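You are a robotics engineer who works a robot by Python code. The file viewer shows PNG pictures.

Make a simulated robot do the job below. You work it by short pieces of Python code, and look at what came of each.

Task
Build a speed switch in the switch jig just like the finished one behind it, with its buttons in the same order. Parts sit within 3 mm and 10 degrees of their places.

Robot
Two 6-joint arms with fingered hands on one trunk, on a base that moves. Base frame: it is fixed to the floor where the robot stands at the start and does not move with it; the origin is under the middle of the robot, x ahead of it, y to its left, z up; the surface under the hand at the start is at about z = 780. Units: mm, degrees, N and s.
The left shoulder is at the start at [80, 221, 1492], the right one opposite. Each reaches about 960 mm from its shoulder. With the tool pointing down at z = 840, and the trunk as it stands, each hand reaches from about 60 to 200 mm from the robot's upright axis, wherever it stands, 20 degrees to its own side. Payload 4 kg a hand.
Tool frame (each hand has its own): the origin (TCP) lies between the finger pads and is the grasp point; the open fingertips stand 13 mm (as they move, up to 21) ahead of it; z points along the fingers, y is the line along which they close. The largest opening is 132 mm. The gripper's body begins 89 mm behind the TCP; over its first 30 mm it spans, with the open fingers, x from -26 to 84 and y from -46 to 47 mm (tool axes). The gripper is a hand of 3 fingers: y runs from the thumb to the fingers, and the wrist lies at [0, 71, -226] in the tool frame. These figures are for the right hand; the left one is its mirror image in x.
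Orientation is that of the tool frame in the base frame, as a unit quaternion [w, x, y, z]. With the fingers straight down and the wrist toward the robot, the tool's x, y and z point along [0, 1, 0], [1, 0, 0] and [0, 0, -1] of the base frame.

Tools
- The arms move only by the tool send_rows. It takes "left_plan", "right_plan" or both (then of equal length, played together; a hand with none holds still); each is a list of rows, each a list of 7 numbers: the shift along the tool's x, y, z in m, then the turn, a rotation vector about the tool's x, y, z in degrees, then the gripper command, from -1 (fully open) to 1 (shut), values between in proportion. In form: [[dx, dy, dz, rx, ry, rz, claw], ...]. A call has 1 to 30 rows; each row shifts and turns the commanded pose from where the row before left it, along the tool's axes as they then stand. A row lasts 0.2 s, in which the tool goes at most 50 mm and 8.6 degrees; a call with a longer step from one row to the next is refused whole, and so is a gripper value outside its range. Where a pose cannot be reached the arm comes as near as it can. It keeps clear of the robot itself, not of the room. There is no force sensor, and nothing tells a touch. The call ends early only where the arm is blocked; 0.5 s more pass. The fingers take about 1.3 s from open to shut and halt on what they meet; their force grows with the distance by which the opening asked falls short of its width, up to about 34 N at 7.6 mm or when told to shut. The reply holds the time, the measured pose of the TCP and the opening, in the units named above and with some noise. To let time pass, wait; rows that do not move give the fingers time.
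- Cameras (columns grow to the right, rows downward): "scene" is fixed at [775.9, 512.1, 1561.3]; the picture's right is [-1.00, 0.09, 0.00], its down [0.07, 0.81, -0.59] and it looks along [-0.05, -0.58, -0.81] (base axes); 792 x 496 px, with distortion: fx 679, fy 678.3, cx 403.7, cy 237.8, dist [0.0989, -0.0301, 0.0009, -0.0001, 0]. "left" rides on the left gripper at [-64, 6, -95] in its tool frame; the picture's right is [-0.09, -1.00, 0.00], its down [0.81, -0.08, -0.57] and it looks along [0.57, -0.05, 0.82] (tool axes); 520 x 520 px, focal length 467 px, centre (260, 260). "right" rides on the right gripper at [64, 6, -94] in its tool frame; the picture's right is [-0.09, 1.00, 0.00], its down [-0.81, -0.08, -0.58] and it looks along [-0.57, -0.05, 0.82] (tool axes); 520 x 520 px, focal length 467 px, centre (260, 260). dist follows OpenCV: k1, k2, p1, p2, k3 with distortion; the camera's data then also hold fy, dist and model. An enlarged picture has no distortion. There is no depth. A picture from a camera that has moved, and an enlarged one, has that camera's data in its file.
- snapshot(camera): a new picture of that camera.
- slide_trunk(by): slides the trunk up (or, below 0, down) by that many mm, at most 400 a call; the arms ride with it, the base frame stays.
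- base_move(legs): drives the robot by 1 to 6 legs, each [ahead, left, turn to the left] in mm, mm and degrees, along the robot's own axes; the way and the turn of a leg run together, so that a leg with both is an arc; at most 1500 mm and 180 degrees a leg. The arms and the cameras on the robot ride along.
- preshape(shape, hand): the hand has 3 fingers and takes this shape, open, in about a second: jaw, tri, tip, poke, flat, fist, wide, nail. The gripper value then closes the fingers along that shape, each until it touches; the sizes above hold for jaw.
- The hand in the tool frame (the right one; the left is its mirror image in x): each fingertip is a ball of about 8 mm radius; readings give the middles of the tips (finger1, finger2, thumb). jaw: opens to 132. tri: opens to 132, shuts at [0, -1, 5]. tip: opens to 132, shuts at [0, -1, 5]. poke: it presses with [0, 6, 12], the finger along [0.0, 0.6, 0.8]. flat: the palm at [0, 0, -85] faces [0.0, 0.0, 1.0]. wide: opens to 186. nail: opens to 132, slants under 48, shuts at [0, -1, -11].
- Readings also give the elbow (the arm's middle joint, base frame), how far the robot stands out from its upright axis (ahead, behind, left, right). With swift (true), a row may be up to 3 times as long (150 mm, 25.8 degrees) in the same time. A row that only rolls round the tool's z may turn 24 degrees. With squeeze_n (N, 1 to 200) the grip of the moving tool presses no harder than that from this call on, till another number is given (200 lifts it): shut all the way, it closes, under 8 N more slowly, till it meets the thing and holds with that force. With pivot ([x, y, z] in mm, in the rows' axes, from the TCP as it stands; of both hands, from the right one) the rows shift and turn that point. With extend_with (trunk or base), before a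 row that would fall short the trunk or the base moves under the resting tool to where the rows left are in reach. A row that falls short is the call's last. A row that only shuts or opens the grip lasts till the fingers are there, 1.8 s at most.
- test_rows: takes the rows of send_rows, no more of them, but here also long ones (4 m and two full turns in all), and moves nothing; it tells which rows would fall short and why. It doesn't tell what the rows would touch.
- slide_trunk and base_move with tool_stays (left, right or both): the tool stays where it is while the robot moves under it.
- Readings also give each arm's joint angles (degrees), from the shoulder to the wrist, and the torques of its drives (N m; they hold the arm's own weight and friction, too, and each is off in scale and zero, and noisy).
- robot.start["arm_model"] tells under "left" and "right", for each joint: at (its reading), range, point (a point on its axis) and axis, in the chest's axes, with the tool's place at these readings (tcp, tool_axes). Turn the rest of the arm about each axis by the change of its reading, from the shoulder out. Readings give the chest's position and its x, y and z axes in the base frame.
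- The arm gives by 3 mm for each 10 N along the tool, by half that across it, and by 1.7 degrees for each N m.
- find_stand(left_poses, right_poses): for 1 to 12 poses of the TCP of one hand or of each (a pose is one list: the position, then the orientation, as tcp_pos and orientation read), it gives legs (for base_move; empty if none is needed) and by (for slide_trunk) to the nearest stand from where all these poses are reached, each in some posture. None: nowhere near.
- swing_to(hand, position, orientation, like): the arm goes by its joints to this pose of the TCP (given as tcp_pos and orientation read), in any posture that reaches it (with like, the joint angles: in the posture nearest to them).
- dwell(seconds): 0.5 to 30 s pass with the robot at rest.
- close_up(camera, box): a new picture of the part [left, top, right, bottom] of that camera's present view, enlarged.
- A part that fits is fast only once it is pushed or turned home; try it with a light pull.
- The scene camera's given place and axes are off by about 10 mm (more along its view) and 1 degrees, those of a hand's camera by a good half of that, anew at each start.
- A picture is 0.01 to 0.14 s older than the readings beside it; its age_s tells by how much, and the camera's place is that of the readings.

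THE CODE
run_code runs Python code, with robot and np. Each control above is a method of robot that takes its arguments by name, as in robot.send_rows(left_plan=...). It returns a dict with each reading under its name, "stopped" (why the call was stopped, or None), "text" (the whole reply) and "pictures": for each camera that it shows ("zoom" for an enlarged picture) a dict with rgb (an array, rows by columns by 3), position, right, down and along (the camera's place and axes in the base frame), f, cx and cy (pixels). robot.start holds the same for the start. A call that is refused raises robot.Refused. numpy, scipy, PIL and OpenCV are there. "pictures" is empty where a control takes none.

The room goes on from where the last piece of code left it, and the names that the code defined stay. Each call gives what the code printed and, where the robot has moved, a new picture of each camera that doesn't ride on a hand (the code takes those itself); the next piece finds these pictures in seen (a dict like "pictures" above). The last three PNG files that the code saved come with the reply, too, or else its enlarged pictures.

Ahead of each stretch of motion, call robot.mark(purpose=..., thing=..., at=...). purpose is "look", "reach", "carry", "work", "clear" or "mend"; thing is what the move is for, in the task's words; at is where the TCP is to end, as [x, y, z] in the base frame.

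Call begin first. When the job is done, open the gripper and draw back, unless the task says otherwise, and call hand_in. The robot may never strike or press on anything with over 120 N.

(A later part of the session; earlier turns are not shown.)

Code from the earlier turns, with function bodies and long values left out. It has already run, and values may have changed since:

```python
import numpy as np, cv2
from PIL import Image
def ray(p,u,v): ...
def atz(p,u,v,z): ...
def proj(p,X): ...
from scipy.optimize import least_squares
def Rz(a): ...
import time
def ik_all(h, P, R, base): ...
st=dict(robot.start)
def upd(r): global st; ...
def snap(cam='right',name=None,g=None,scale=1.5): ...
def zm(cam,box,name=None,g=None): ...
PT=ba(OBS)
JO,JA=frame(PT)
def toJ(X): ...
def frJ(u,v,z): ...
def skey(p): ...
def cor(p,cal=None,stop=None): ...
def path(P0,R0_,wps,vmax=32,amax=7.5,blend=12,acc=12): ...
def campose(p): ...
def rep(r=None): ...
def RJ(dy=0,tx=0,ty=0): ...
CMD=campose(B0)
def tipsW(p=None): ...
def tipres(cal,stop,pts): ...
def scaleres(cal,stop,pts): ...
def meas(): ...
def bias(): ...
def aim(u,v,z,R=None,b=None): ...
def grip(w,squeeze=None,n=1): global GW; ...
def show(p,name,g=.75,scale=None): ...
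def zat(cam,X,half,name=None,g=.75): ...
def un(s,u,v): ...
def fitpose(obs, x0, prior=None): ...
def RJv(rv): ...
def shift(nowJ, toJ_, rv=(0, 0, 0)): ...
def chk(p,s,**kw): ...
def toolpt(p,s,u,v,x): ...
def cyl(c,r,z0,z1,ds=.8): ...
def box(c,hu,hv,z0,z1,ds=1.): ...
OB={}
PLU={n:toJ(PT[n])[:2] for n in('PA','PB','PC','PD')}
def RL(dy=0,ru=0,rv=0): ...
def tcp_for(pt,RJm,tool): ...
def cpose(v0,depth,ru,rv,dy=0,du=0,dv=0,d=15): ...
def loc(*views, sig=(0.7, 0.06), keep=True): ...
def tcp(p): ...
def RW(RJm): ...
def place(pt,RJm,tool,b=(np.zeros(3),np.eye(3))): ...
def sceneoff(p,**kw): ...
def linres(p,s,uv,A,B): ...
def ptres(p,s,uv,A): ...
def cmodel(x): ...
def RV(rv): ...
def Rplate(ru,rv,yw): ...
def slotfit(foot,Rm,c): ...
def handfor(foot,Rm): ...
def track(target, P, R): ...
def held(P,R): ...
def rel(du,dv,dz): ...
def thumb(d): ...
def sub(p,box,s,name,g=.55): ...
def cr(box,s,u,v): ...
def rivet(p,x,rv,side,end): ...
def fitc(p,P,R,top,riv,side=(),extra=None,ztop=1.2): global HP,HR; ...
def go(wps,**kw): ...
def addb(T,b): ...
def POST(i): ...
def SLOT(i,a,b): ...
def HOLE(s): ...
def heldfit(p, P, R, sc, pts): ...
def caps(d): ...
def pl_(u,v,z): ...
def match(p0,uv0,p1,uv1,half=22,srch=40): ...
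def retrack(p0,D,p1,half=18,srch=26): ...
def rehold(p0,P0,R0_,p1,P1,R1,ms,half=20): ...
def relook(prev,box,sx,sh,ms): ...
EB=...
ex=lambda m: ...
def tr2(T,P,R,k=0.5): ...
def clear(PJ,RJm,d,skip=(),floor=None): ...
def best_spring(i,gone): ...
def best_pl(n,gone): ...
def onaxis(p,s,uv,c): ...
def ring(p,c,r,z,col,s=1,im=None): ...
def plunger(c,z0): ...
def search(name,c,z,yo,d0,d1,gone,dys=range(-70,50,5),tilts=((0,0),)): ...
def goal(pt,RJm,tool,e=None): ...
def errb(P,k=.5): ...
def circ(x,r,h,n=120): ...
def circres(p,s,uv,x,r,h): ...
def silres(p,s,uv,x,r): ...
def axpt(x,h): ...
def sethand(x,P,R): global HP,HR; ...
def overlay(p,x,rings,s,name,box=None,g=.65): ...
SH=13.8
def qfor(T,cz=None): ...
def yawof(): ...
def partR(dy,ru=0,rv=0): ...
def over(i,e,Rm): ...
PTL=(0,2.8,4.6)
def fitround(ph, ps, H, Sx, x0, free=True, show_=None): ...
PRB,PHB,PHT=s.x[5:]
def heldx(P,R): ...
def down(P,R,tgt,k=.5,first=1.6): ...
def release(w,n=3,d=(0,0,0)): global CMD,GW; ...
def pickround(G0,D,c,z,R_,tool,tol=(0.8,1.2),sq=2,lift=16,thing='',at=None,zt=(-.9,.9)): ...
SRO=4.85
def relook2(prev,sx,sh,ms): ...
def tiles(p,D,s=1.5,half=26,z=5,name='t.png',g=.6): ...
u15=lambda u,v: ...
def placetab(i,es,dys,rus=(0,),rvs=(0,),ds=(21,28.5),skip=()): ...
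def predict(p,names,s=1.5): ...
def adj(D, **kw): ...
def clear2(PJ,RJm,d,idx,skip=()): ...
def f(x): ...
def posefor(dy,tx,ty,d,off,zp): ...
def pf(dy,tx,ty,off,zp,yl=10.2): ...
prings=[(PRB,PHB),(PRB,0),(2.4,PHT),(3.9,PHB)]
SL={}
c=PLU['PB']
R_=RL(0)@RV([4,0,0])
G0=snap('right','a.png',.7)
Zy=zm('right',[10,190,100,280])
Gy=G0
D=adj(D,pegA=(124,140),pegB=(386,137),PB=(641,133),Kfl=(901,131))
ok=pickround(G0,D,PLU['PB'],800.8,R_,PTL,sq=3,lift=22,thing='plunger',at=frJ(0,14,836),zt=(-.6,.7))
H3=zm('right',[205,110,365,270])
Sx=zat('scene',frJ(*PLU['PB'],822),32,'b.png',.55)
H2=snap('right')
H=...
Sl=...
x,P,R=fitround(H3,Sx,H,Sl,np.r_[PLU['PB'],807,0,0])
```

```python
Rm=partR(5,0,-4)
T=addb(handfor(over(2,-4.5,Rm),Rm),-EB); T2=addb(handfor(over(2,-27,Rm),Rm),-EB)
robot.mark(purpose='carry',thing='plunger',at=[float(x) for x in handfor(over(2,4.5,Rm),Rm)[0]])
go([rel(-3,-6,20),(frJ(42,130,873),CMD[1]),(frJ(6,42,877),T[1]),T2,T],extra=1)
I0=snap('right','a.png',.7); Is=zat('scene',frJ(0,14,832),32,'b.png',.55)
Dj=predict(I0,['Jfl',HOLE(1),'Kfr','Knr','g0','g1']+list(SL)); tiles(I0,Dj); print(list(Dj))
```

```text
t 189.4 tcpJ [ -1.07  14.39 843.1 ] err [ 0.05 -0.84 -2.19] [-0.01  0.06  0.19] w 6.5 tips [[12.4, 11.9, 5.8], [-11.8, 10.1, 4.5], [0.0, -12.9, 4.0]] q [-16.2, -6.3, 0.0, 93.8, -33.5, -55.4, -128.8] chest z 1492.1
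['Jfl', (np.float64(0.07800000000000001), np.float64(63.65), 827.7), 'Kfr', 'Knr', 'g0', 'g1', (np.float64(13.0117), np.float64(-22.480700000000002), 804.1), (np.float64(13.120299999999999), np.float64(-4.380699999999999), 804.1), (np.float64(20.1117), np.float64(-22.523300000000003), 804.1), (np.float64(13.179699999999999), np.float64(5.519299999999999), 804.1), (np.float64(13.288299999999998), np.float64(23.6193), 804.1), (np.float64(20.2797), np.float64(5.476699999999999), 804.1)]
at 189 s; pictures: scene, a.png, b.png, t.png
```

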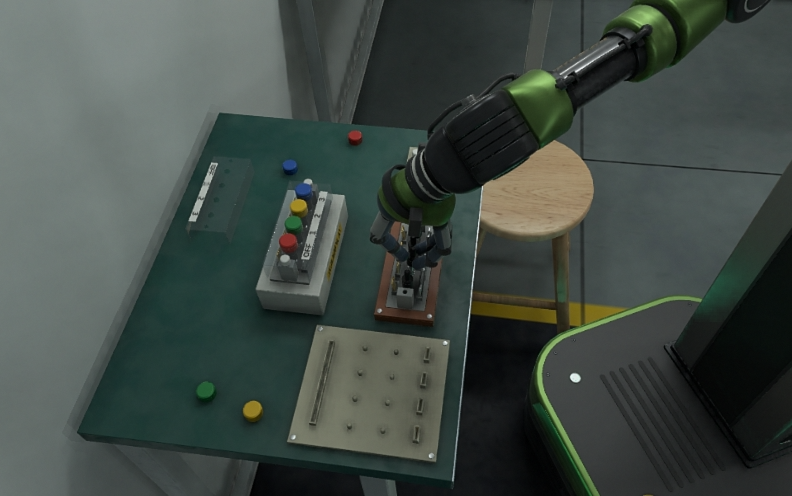

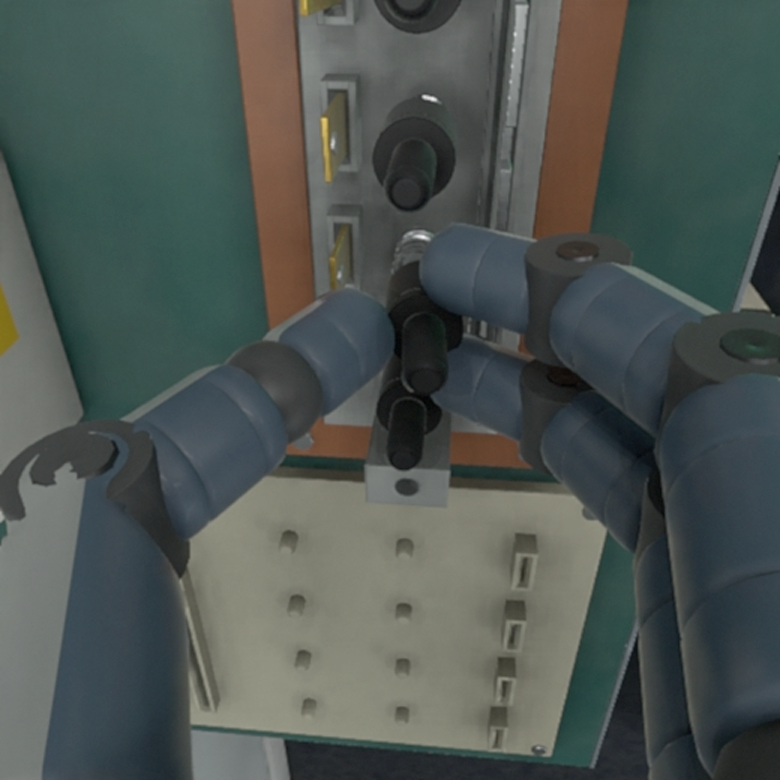

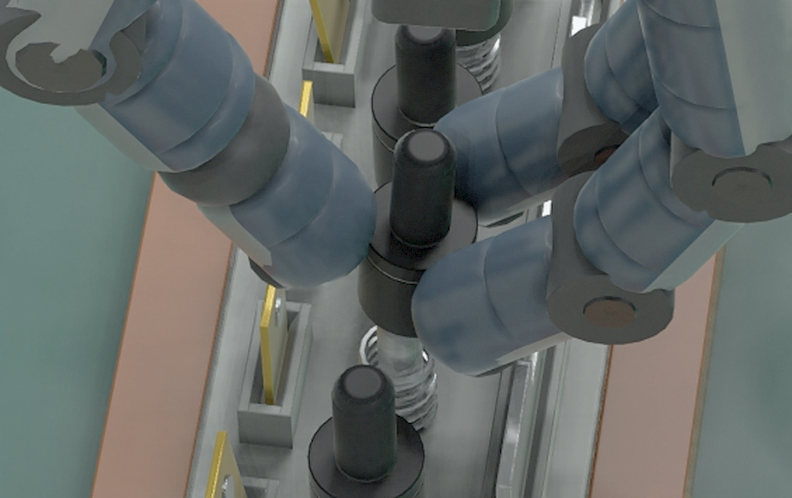

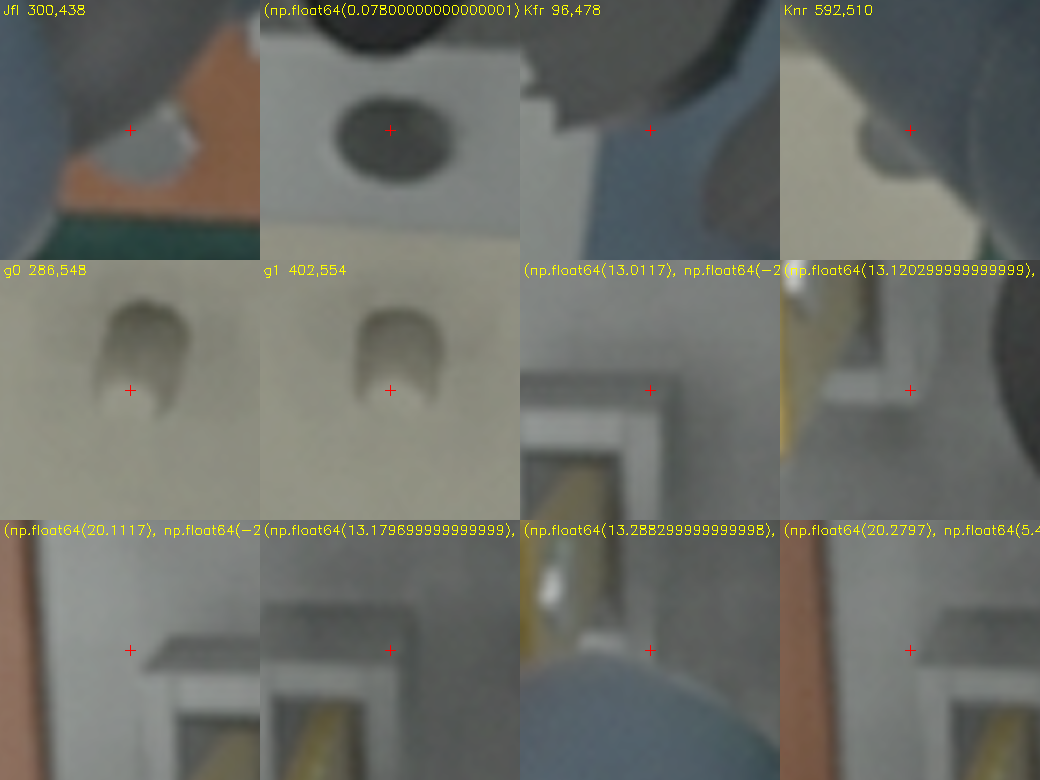

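```python
Dj=adj(Dj,Jfl=(143,144),k1=(394,140),g0=(130,398),g1=(394,399),k6=(661,411),k7=(916,406),k8=(141,672),k9=(400,669),k11=(915,665))
P,R=loc((I0,1.5,Dj),keep=False,sig=(.9,.08))
H3=zm('right',[205,110,365,270]); x=heldx(P,R); print(x)
overlay(H3,x,prings,1.5,'a.png'); overlay(Is,x,prings,1.5,'b.png',box=[250,60,550,440])
Ss=zat('scene',frJ(0,14,808),16); overlay(Ss,np.r_[POST(2)[:2],797,0,0],[(SRO,.4),(SRO,SH-.4)],1.5,'c.png',g=.55)
```

```text
loc [ 0.13 -0.77  0.01 -0.02 -0.    0.01] res [1.2 0.5 0.8 0.1 0.3 0.4 0.3 0.5 0.5] tcpJ [ -1.25  14.59 841.85]
[ -2.52  14.01 823.36   0.01  -3.82]
at 189 s; pictures: a.png, b.png, c.png
```

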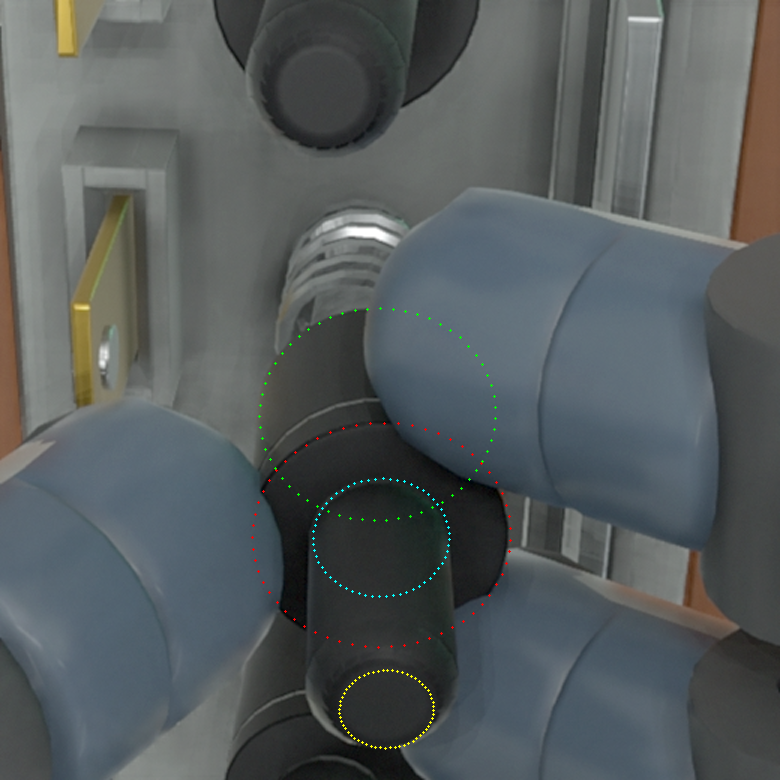

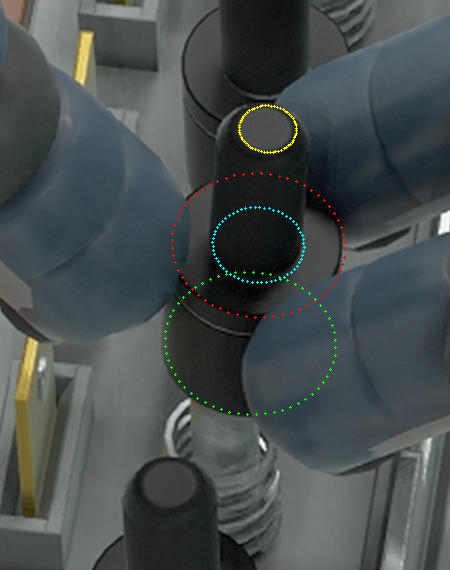

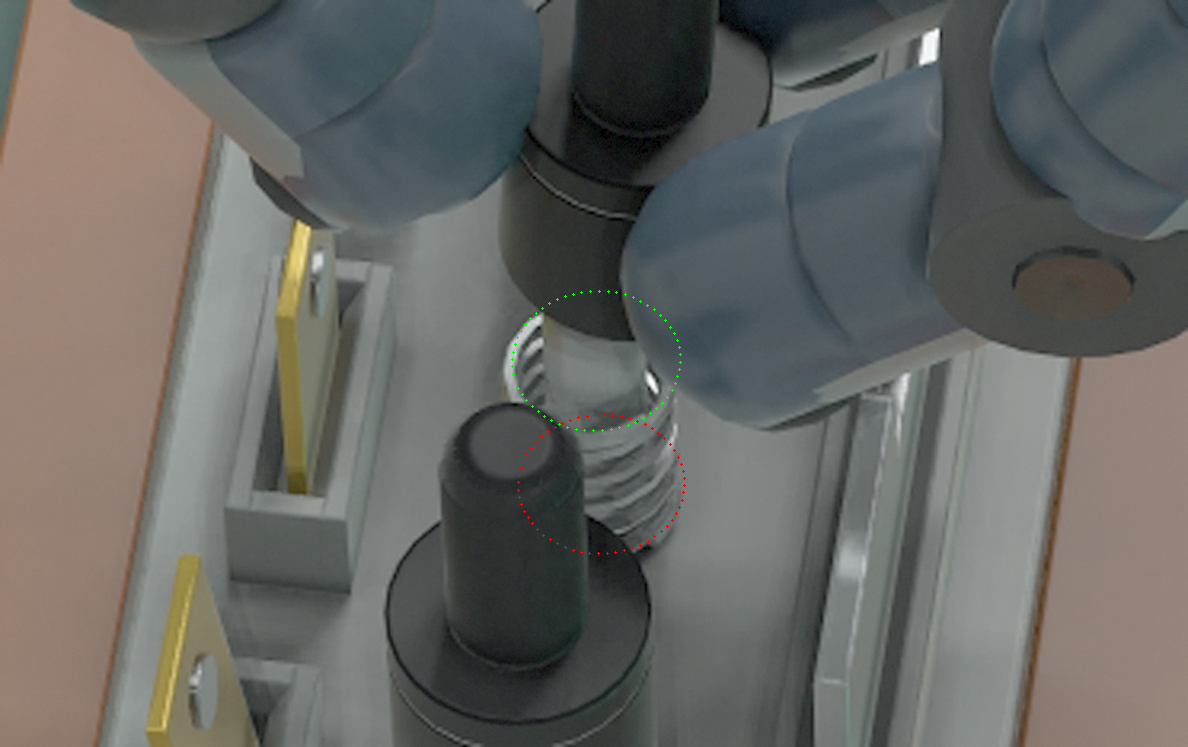

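```python
foot,Rm=held(P,R); tg=np.array([-.15,14.45,816.7]); prev=(I0,Dj,Is,P,R); print(Rz(-JA)@(P-CMD[0]))
e0=Rz(-JA)@(P-CMD[0]); e=.2*EB+.8*e0; d=tg-foot+e0-e; print(d)
go([rel(d[0],d[1],-.4),rel(*d)],vmax=2.0,acc=2,blend=0,extra=1)
prev2=relook2(prev,frJ(0,14,832),32,[np.array([0,0,PHT])])
H3=zm('right',[205,110,365,270]); x=heldx(prev2[3],prev2[4])
overlay(H3,x,prings,1.5,'a.png'); overlay(prev2[2],x,prings,1.5,'b.png',box=[250,60,550,440])
```

```text
[-0.14 -0.65 -3.44]
[ 1.99  0.32 -7.1 ]
t 190.8 tcpJ [  1.36  13.74 837.  ] err [ 0.49 -1.81 -1.18] [-0.01  0.06  0.19] w 6.5 tips [[12.4, 11.9, 5.8], [-11.8, 10.1, 4.5], [0.0, -12.9, 4.0]] q [-15.8, -5.7, 0.0, 92.4, -33.6, -54.5, -128.7] chest z 1492.1
loc [-0.74  1.   -0.57  0.01  0.02 -0.03] res [0.6 0.9 0.3 0.2 0.5 0.3 0.2 0.4] tcpJ [  2.03  14.7  836.9 ]
slide [ 0.   -0.4   0.01] res [ 2.   0.3  0.  -2.   0.1] foot [  1.19  14.14 818.44]
at 191 s; pictures: scene, a.png, b.png
```

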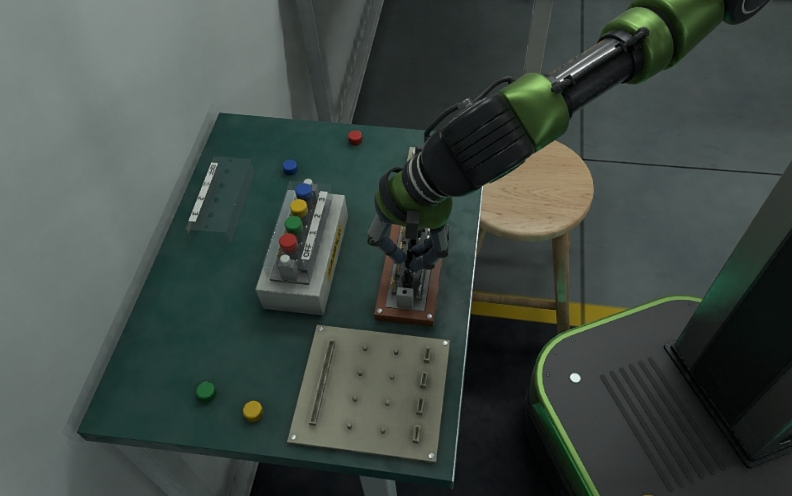

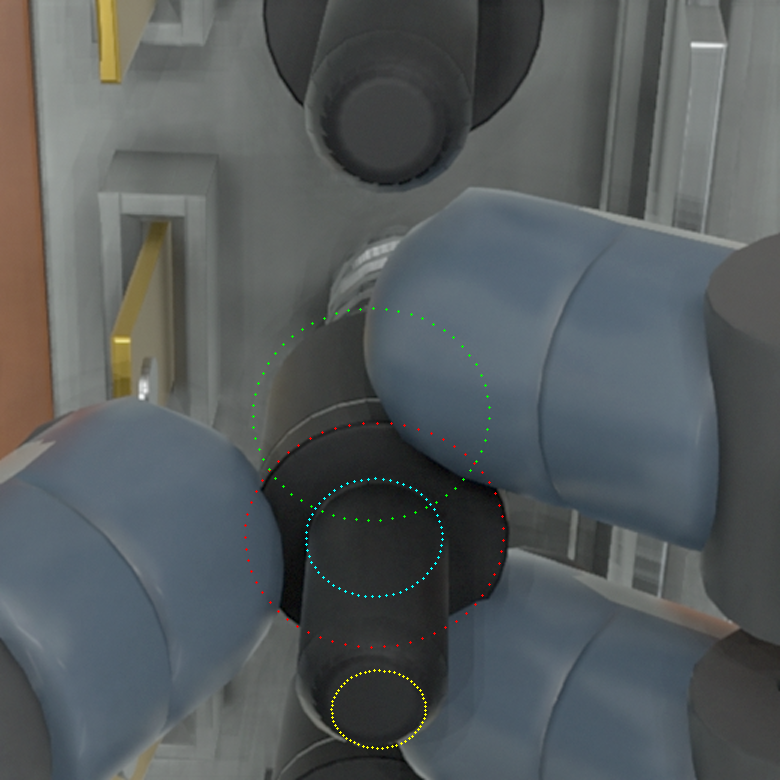

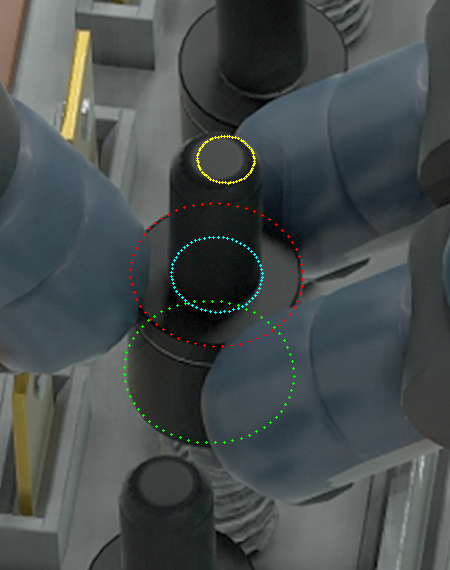

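```python
go([rel(-.9,0,-1.5)],vmax=1.2,acc=1.2,quiet=True)
robot.mark(purpose='clear',thing='plunger',at=[float(x) for x in CMD[0]])
release(12)
A=snap('right','a.png',.7); S=zat('scene',frJ(0,14,832),32,'b.png',.55)
print(proj(cor(S),frJ(POST(2)[0],POST(2)[1],843.2)))
OB['pl2']=OB['pl3']+np.array([0,-28,0])
Zc=zat('scene',frJ(286,-68,800),85,'c.png',.7)
```

```text
t 193.1 tcpJ [  1.41  13.96 835.1 ] err [ 1.44 -1.59 -1.58] [-0.01  0.06  0.19] w 10.6 tips [[12.8, 13.2, 4.0], [-11.7, 14.1, 5.4], [-0.3, -15.0, 4.9]] q [-15.8, -5.8, 0.0, 92.1, -33.8, -54.2, -128.3] chest z 1492.1
[[394.68 203.33]]
at 193 s; pictures: scene, a.png, b.png, c.png
```

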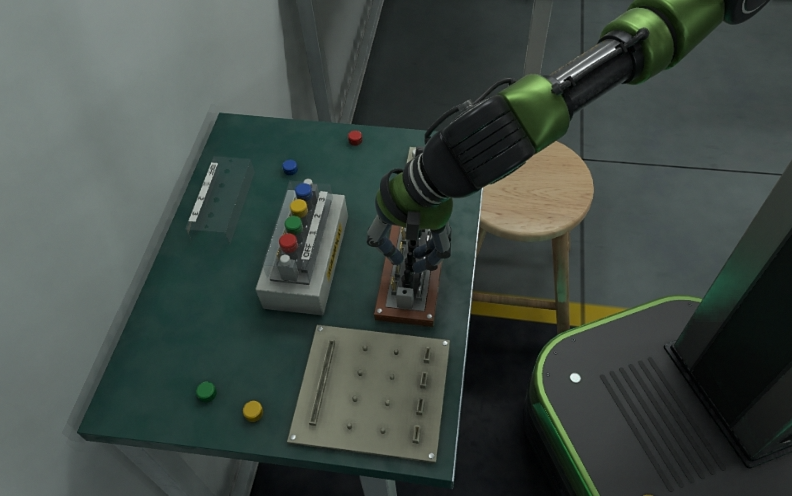

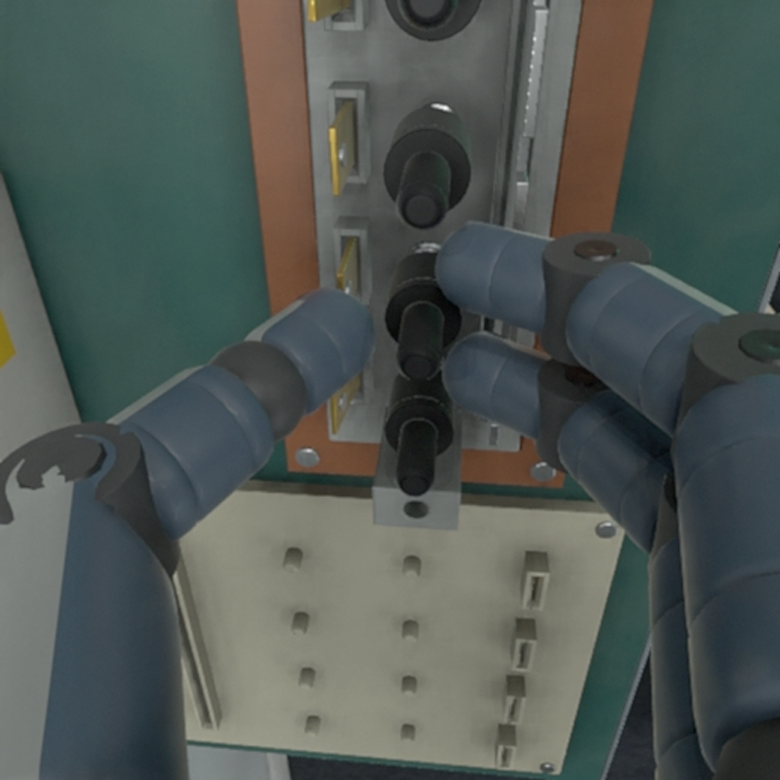

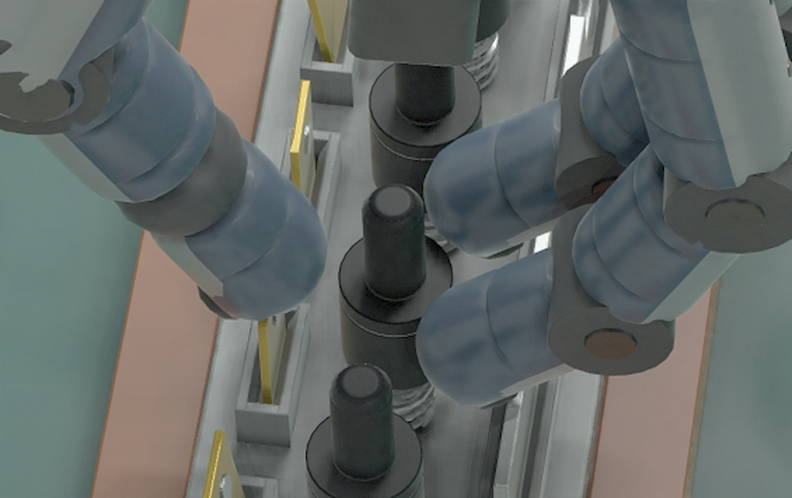

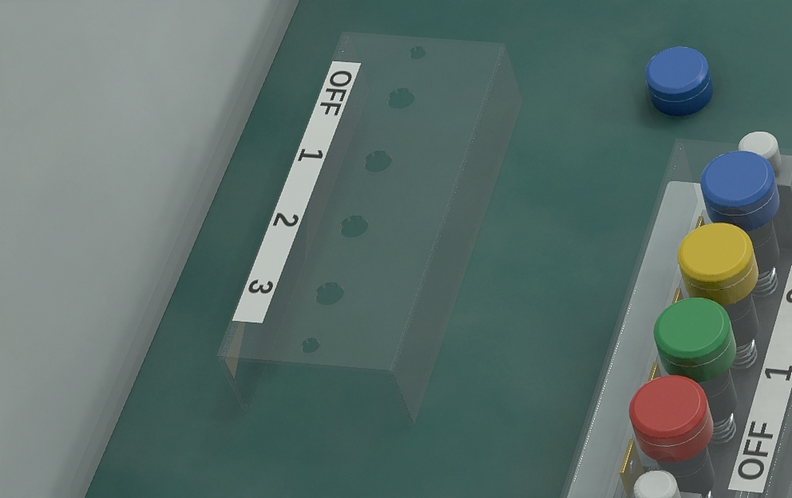

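```python
def enh(p,name,s=1.5,lo=1,hi=93):
    im=p['rgb'].astype(float); a,b=np.percentile(im,lo),np.percentile(im,hi)
    Image.fromarray(cv2.resize(np.clip((im-a)/(b-a)*255,0,255).astype(np.uint8),None,fx=s,fy=s,interpolation=cv2.INTER_CUBIC)).save(name)
Zc1=zat('scene',frJ(286,-25,802),42); enh(Zc1,'a.png')
Zc2=zat('scene',frJ(286,-112,808),42); enh(Zc2,'b.png')
Zs=zat('scene',frJ(125,35,850),55); enh(Zs,'c.png',hi=99)
```

```text
at 193 s; pictures: a.png, b.png, c.png
```

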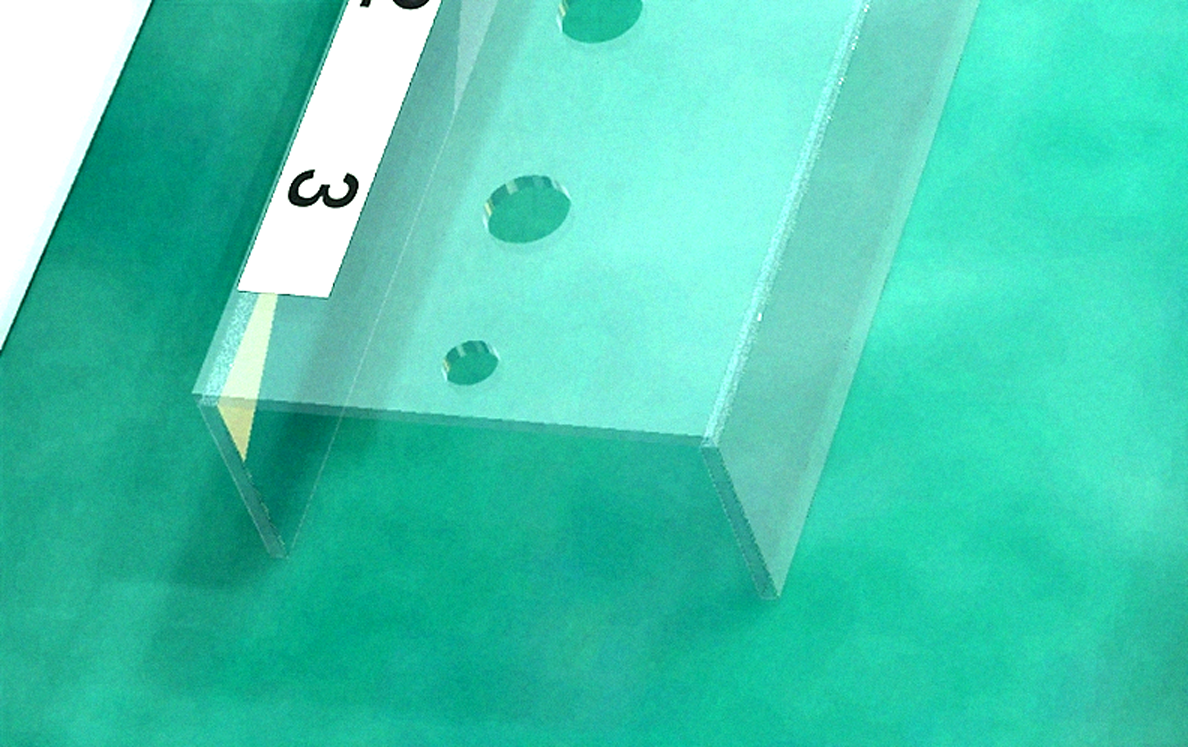

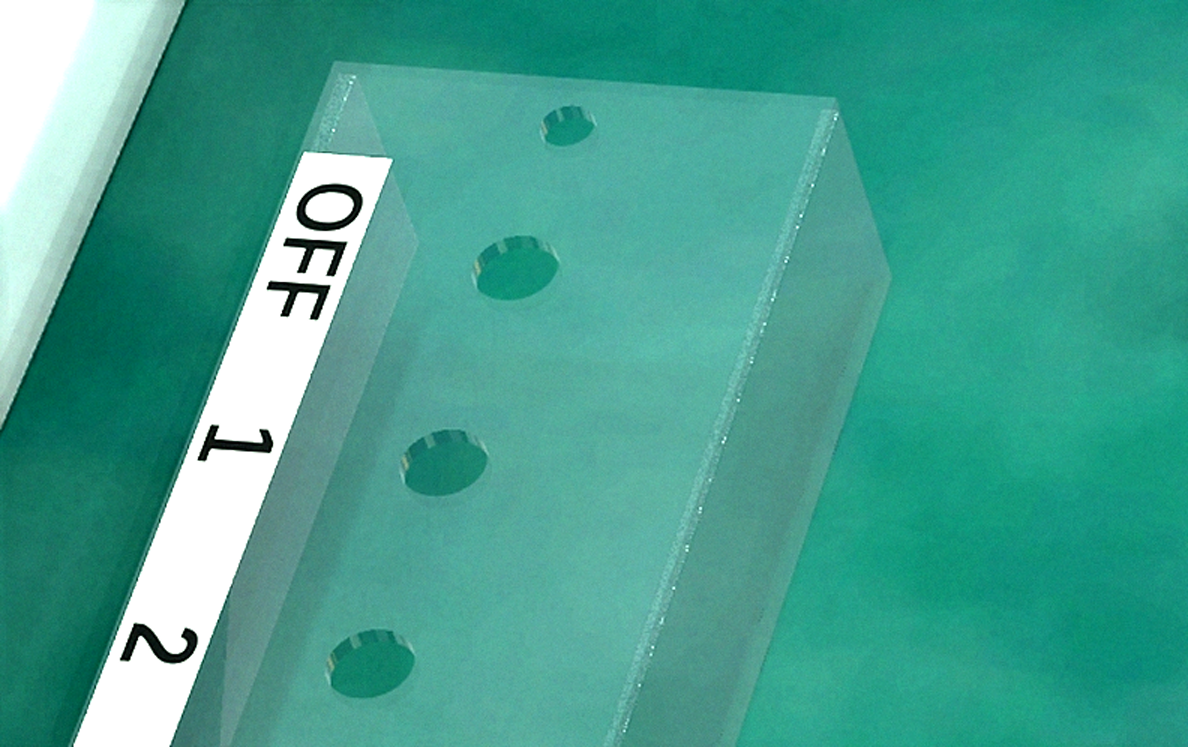

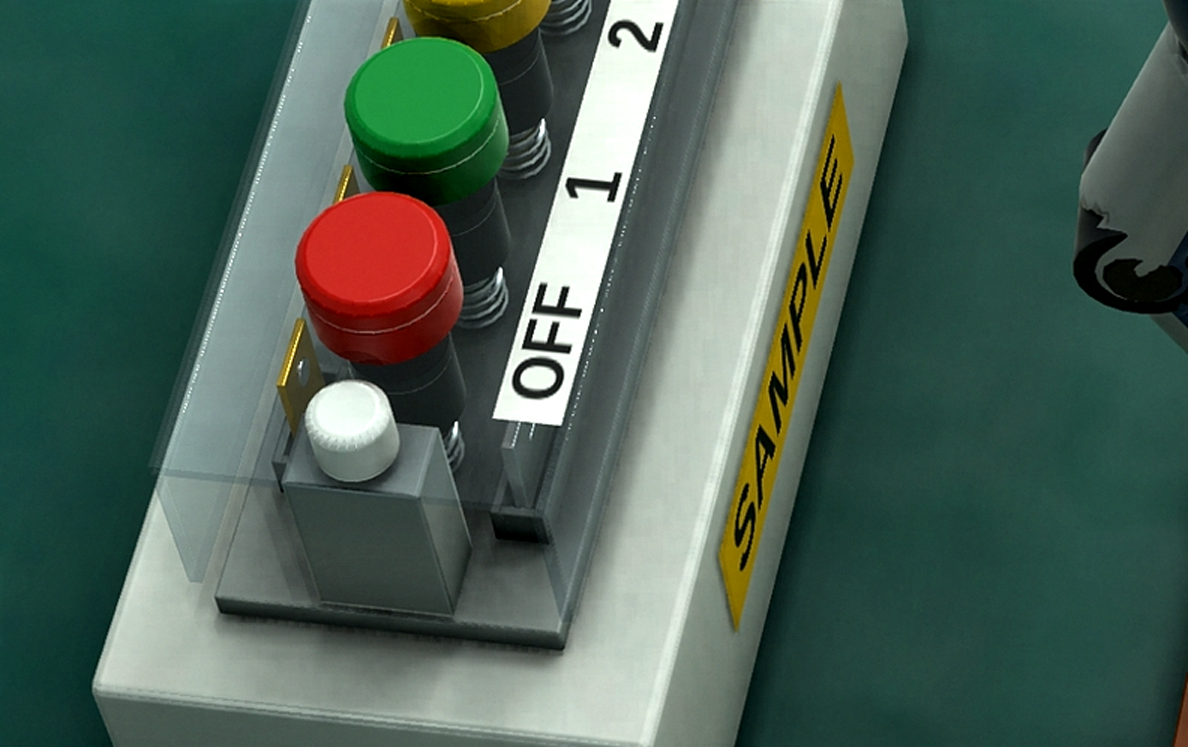

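```python
def covpt(x,a,b,h): # x: u,v,yaw,ztop ; a across, b along, h below top
    return frJ(*(np.array([x[0],x[1],x[3]])+Rz(x[2])@np.array([a,b,-h])))
def f(y):
    x=y[:4]; W,L,Hc,t=y[4:8]; out=[]
    for p,uv,m in [(Zc1,(192,392),(W,L,0)),(Zc1,(713,436),(-W,L,0)),(Zc1,(271,556),(W,L,Hc)),(Zc1,(287,557),(W-t,L,Hc)),(Zc1,(762,597),(-W+t,L,Hc)),(Zc1,(779,598),(-W,L,Hc)),(Zc1,(470,362.5),(0,63,0)),(Zc1,(527,209),(0,42,0)),
        (Zc2,(334,62),(W,-L,0)),(Zc2,(836,97),(-W,-L,0)),(Zc2,(891,274),(-W,-L,Hc)),(Zc2,(418,241),(W-t,-L,Hc)),(Zc2,(567,125),(0,-63,0)),(Zc2,(515,268),(0,-42,0)),(Zc2,(444,463),(0,-14,0)),(Zc2,(370,663),(0,14,0))]:
        out+=list(ptres(p,1.5,uv,covpt(x,*m)))
    return np.r_[np.array(out)/.15,(x[3]-Hc-779.7)/.5]
s=least_squares(f,[286,-68,0,815,27,70,35,2]); print(s.x,np.round(s.fun,1)); CV=s.x
print('hole dia',np.linalg.norm(atz(cor(Zc1),*un(1.5,484,214),CV[3])-atz(cor(Zc1),*un(1.5,571,204),CV[3])),np.linalg.norm(atz(cor(Zc1),*un(1.5,443,366),CV[3])-atz(cor(Zc1),*un(1.5,499,359),CV[3])))
print(frJ(CV[0],CV[1],CV[3]),st['chest position'])
```

```text
[297.16 -82.73   1.31 809.5   28.78  70.08  29.61   1.95] [ 0.3  0.9 -0.2 -0.  -0.5 -0.4  0.3 -0.  -0.6 -0.2 -0.4  0.1  0.8 -0.5  0.1 -0.6 -0.1 -0.7 -0.1 -0.1  0.3  1.3 -1.   0.   0.   0.8  0.2 -0.1  0.2 -0.5  0.6  0.1  0.4]
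hole dia 9.38366702557358 5.95989386371722
[1018.95 -155.35  809.5 ] [242.0, 41.0, 1492.1]
at 193 s; pictures: none, as the robot has not moved
```

```python
print([j['range'] for j in robot.start['arm_model']['right']['joints']] if 'joints' in robot.start['arm_model']['right'] else robot.start['arm_model']['right'])
def allq(PJ,Rj,cz):
    c=st['chest position']; return ik_all('right',frJ(*PJ),RW(Rj),(c[0]-6.3,c[1],15.2,cz))
t0=time.time()
for cz in (1492,1460,1430,1400):
    print('pick',cz,[np.round(q) for q in allq((297,-83,803),RL(1.3),cz)])
for cz in (1430,1460,1492,1540,1585):
    print('place',cz,[np.round(q) for q in allq((0,0,823),RL(-180),cz)],'hover',[np.round(q) for q in allq((0,0,872),RL(-180),cz)])
print(time.time()-t0)
```

```text
{'at': [-9.38, 60.99, 0.0, 14.99, 6.63, -115.33, 10.07], 'range': [[-107.0, 107.0], [-66.0, 124.0], [0.0, 0.0], [2.0, 147.0], [-164.0, 164.0], [-115.0, 115.0], [-172.0, 172.0]], 'point': [[73.7, -221.3, 104.0], [74.1, -221.3, 0.4], [171.4, -205.3, -53.8], [416.4, -164.8, -146.9], [512.3, -149.0, -209.9], [735.2, -112.2, -265.4], [690.5, -112.2, -319.3]], 'axis': [[0.0039, 0.0003, -1.0], [0.1629, -0.9866, 0.0003], [0.0, 0.0, 0.0], [0.1629, -0.9866, 0.0003], [0.9582, 0.1581, -0.2385], [0.1347, -0.9846, -0.1118], [-0.6381, 0.0001, -0.7699]], 'slides': [False, False, False, False, False, False, False], 'tcp': [665.8, -112.2, -491.4], 'tool_axes': [[-0.0001, 1.0, 0.0003], [1.0, 0.0001, 0.006], [0.006, 0.0003, -1.0]]}
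pick 1492 []
pick 1460 []
pick 1430 [array([  14.,   37.,    0.,   37.,  -15.,  -36., -157.])]
pick 1400 [array([  14.,   34.,    0.,   47.,  -13.,  -43., -160.])]
place 1430 [] hover []
place 1460 [] hover []
place 1492 [] hover []
place 1540 [array([  -1.,   18.,    0.,   52.,   20., -106.,   29.]), array([  -1.,   18.,    0.,   52., -160.,  106., -151.])] hover []
place 1585 [array([ -1.,  26.,   0.,  32.,  19., -93.,  25.]), array([  -1.,   26.,    0.,   32., -161.,   93., -155.])] hover [array([  -1.,   18.,    0.,   54.,   20., -107.,   30.]), array([  -1.,   18.,    0.,   54., -160.,  107., -150.])]
0.012003183364868164
at 193 s; pictures: none, as the robot has not moved
```

```python
for uv in ((310,480),(368,778)): print('floor line',toJ(atz(cor(Gy),*un(1.5,*uv),0)))
Sfull=snap('scene')
for uv in ((220,114),(150,272),(80,433)): print('table edge',toJ(atz(cor(Sfull),*uv,779.7)))
Zw=zm('scene',[60,60,380,260]); show(Zw,'a.png',.8)
for t in np.linspace(0,1,11):
    PJ=np.array([297,-83,971])*(1-t)+np.array([0,0,885])*t; PJ[2]=np.interp(t,[0,.3,.65,.85,1],[971,955,935,905,880])
    print(round(t,1),np.round(PJ),[np.round(q) for q in allq(PJ,RL(1.3-181.3*t),1585) if q[5]<0])
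```

```text
floor line [364.48 986.51  -0.  ]
floor line [ 376.46 2068.68    0.  ]
table edge [ 361.85 -271.65  779.7 ]
table edge [363.25  45.99 779.7 ]
table edge [359.84 274.71 779.7 ]
0.0 [297. -83. 971.] [array([  14.,   36.,    0.,   42.,  -14.,  -39., -159.])]
0.1 [267. -75. 966.] [array([  10.,   32.,    0.,   48.,  -30.,  -49., -131.])]
0.2 [238. -66. 960.] [array([   7.,   30.,    0.,   50.,  -38.,  -62., -110.])]
0.3 [208. -58. 955.] [array([  4.,  30.,   0.,  50., -41., -74., -92.])]
0.4 [178. -50. 949.] [array([  2.,  30.,   0.,  49., -40., -86., -76.])]
0.5 [148. -42. 944.] [array([  0.,  30.,   0.,  47., -35., -97., -60.])]
0.6 [119. -33. 938.] [array([  -1.,   29.,    0.,   47.,  -27., -106.,  -44.])]
0.7 [ 89. -25. 928.] [array([  -1.,   28.,    0.,   48.,  -17., -112.,  -26.])]
0.8 [ 59. -17. 912.] [array([  -1.,   26.,    0.,   49.,   -4., -115.,   -7.])]
0.9 [ 30.  -8. 897.] [array([  -1.,   22.,    0.,   52.,    8., -113.,   12.])]
1.0 [  0.   0. 880.] [array([  -1.,   17.,    0.,   56.,   20., -108.,   30.])]
at 193 s; pictures: a.png
```

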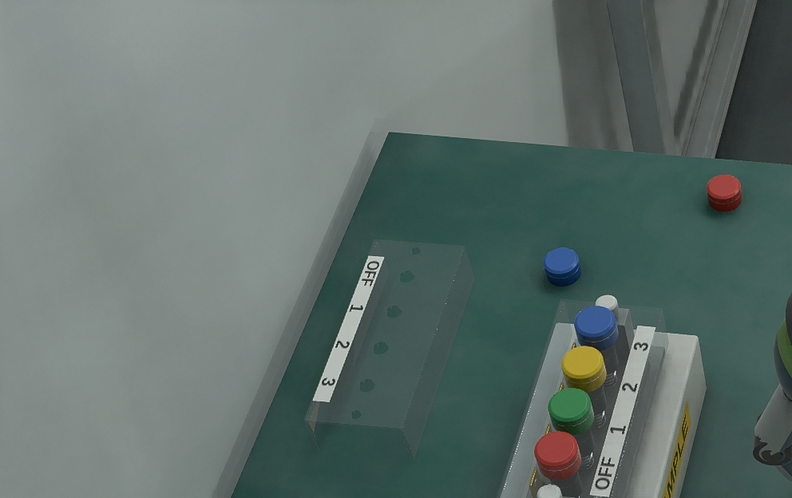

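```python
Rc_=RL(CV[2])
robot.mark(purpose='reach',thing='cover',at=[float(x) for x in frJ(CV[0],CV[1],813)])
go([rel(0,0,36),(frJ(35,-2,912),RW(RL(4))),(frJ(140,-38,936),RW(Rc_)),(frJ(284,-82.7,934),RW(Rc_))],w=70,wspan=(.25,.8),vmax=40,acc=14)
cz0=st['chest position'][2]
r=upd(robot.slide_trunk(by=-72)); print(r['text'][:300]); cz1=st['chest position'][2]
CMD=(CMD[0]+np.array([0,0,cz1-cz0]),CMD[1]); rep(r)
G0=snap('right','a.png',.7); S=zat('scene',frJ(300,-80,850),110,'b.png',.7)
```

```text
t 196.6 tcpJ [285.01 -84.6  931.6 ] err [ 1.01 -1.9  -2.4 ] [ 0.09 -0.07  0.13] w 69.6 tips [[12.1, 42.9, 5.1], [-12.5, 42.9, 4.4], [-0.7, -44.1, 3.3]] q [13.8, 29.5, 0.0, 62.6, -10.7, -53.2, -163.0] chest z 1492.2
time: 198.3
left_tcp_pos: [488.9, 767.7, 989.2]
left_orientation: [0.101, 0.192, 0.86, 0.463]
left_grip_width: 131.7
left_shape: tip
left_fingertips: [[-11.5, 73.7, 5.1], [11.5, 73.7, 4.9], [0.6, -74.9, 3.8]]
left_joint angles: [49.9, 5.2, 0.0, 111.8, -0.2, -100.3, -0.1]
left_joint torques: [-0.7, 1
t 198.3 tcpJ [286.07 -82.59 861.2 ] err [ 2.07  0.11 -2.6 ] [ 0.09 -0.07  0.13] w 69.6 tips [[12.1, 42.9, 5.1], [-12.5, 42.9, 4.4], [-0.7, -44.1, 3.3]] q [13.7, 29.5, 0.0, 62.4, -10.8, -53.0, -162.8] chest z 1422.0
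at 198 s; pictures: scene, a.png, b.png
```

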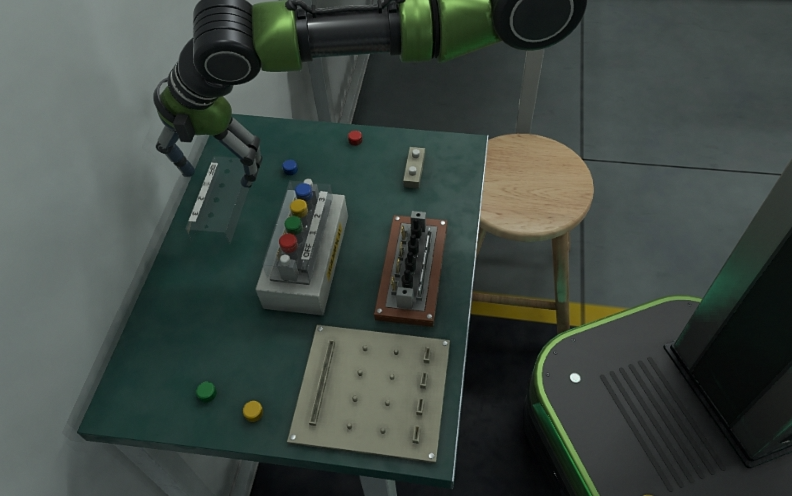

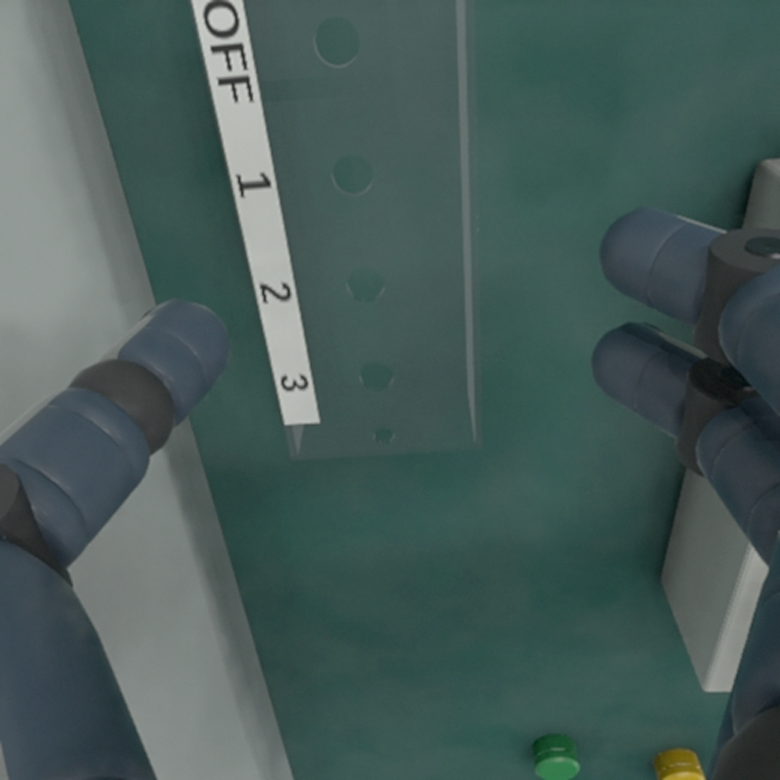

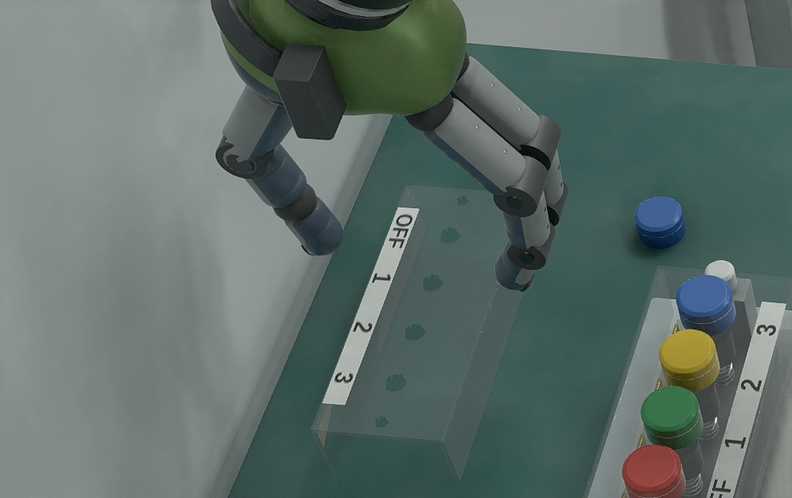

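```python
def atv(p,u,v,vv):
    o,d=ray(cor(p),u,v); oJ=toJ(o); dJ=Rz(-JA)@d; t=(vv-oJ[1])/dJ[1]; return oJ+t*dJ
print('thumb knuckle',atv(S,217,150,-82.6))
Zb=zm('scene',[310,0,430,120]); show(Zb,'a.png',.6)
Sj=zat('scene',frJ(0,0,815),72,'b.png',.6)
CP=lambda a,b,h=0:tuple(toJ(covpt(CV[:4],a,b,h)))
Dc=predict(G0,[CP(0,-42),CP(0,-14),CP(0,14),CP(0,42),CP(0,63),CP(CV[4],70),CP(-CV[4],70),'green']); tiles(G0,Dc,name='c.png',g=.5)
```

```text
thumb knuckle [361.34 -82.6  900.02]
at 198 s; pictures: a.png, b.png, c.png
```

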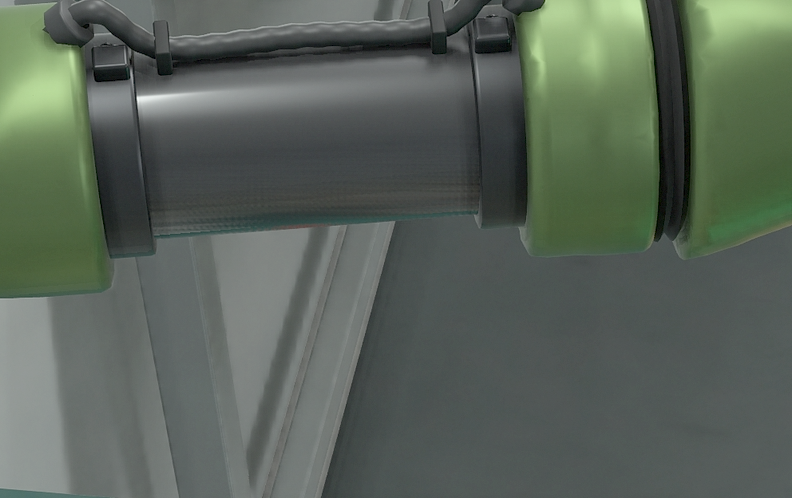

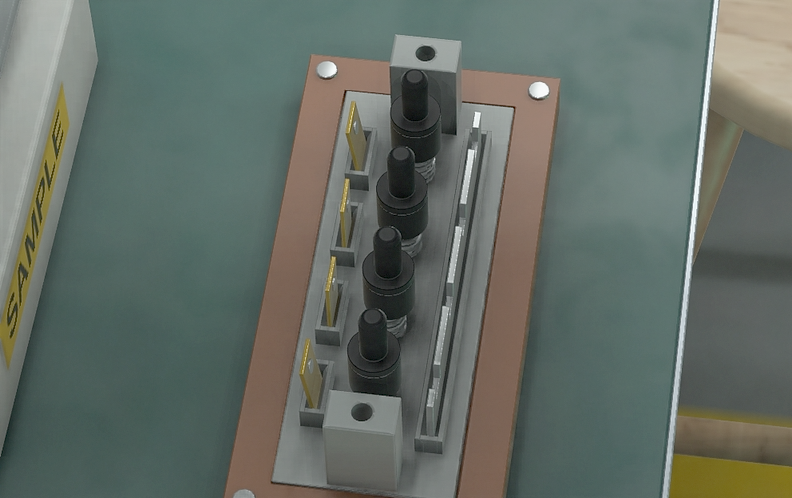

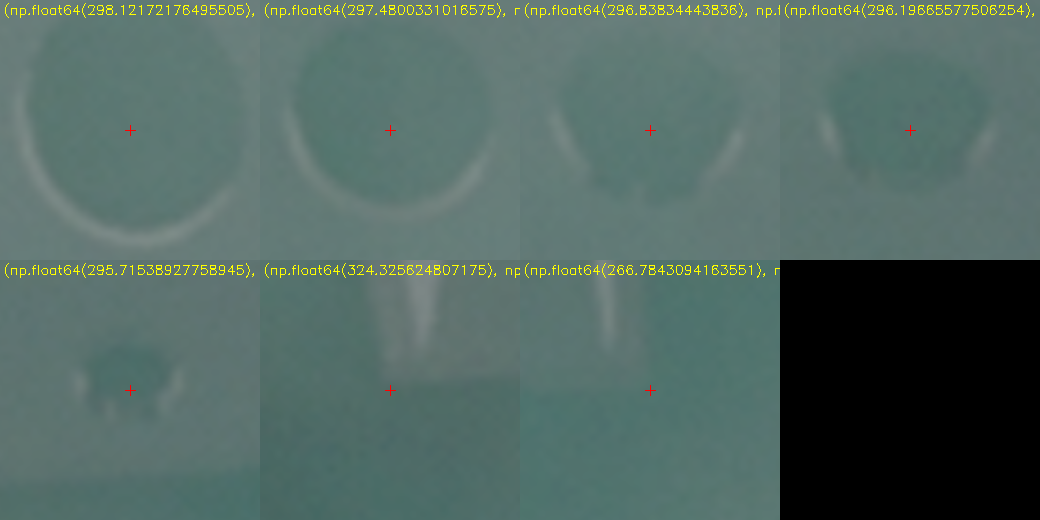

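```python
def atu(p,u,v,uu):
    o,d=ray(cor(p),u,v); oJ=toJ(o); dJ=Rz(-JA)@d; t=(uu-oJ[0])/dJ[0]; return oJ+t*dJ
Zb2=zm('scene',[320,62,400,122]); enh(Zb2,'a.png',lo=0,hi=100)
for uv in ((393,225),(325,497)): print('floor',toJ(atz(cor(Zb),*uv,0)))
Sw=snap('scene'); show(Sw,'b.png',.5,1.5)
Hl=snap('left','c.png',.6)
```

```text
floor [  365.28 -1400.26     0.  ]
floor [  361.18 -1071.59     0.  ]
at 198 s; pictures: a.png, b.png, c.png
```

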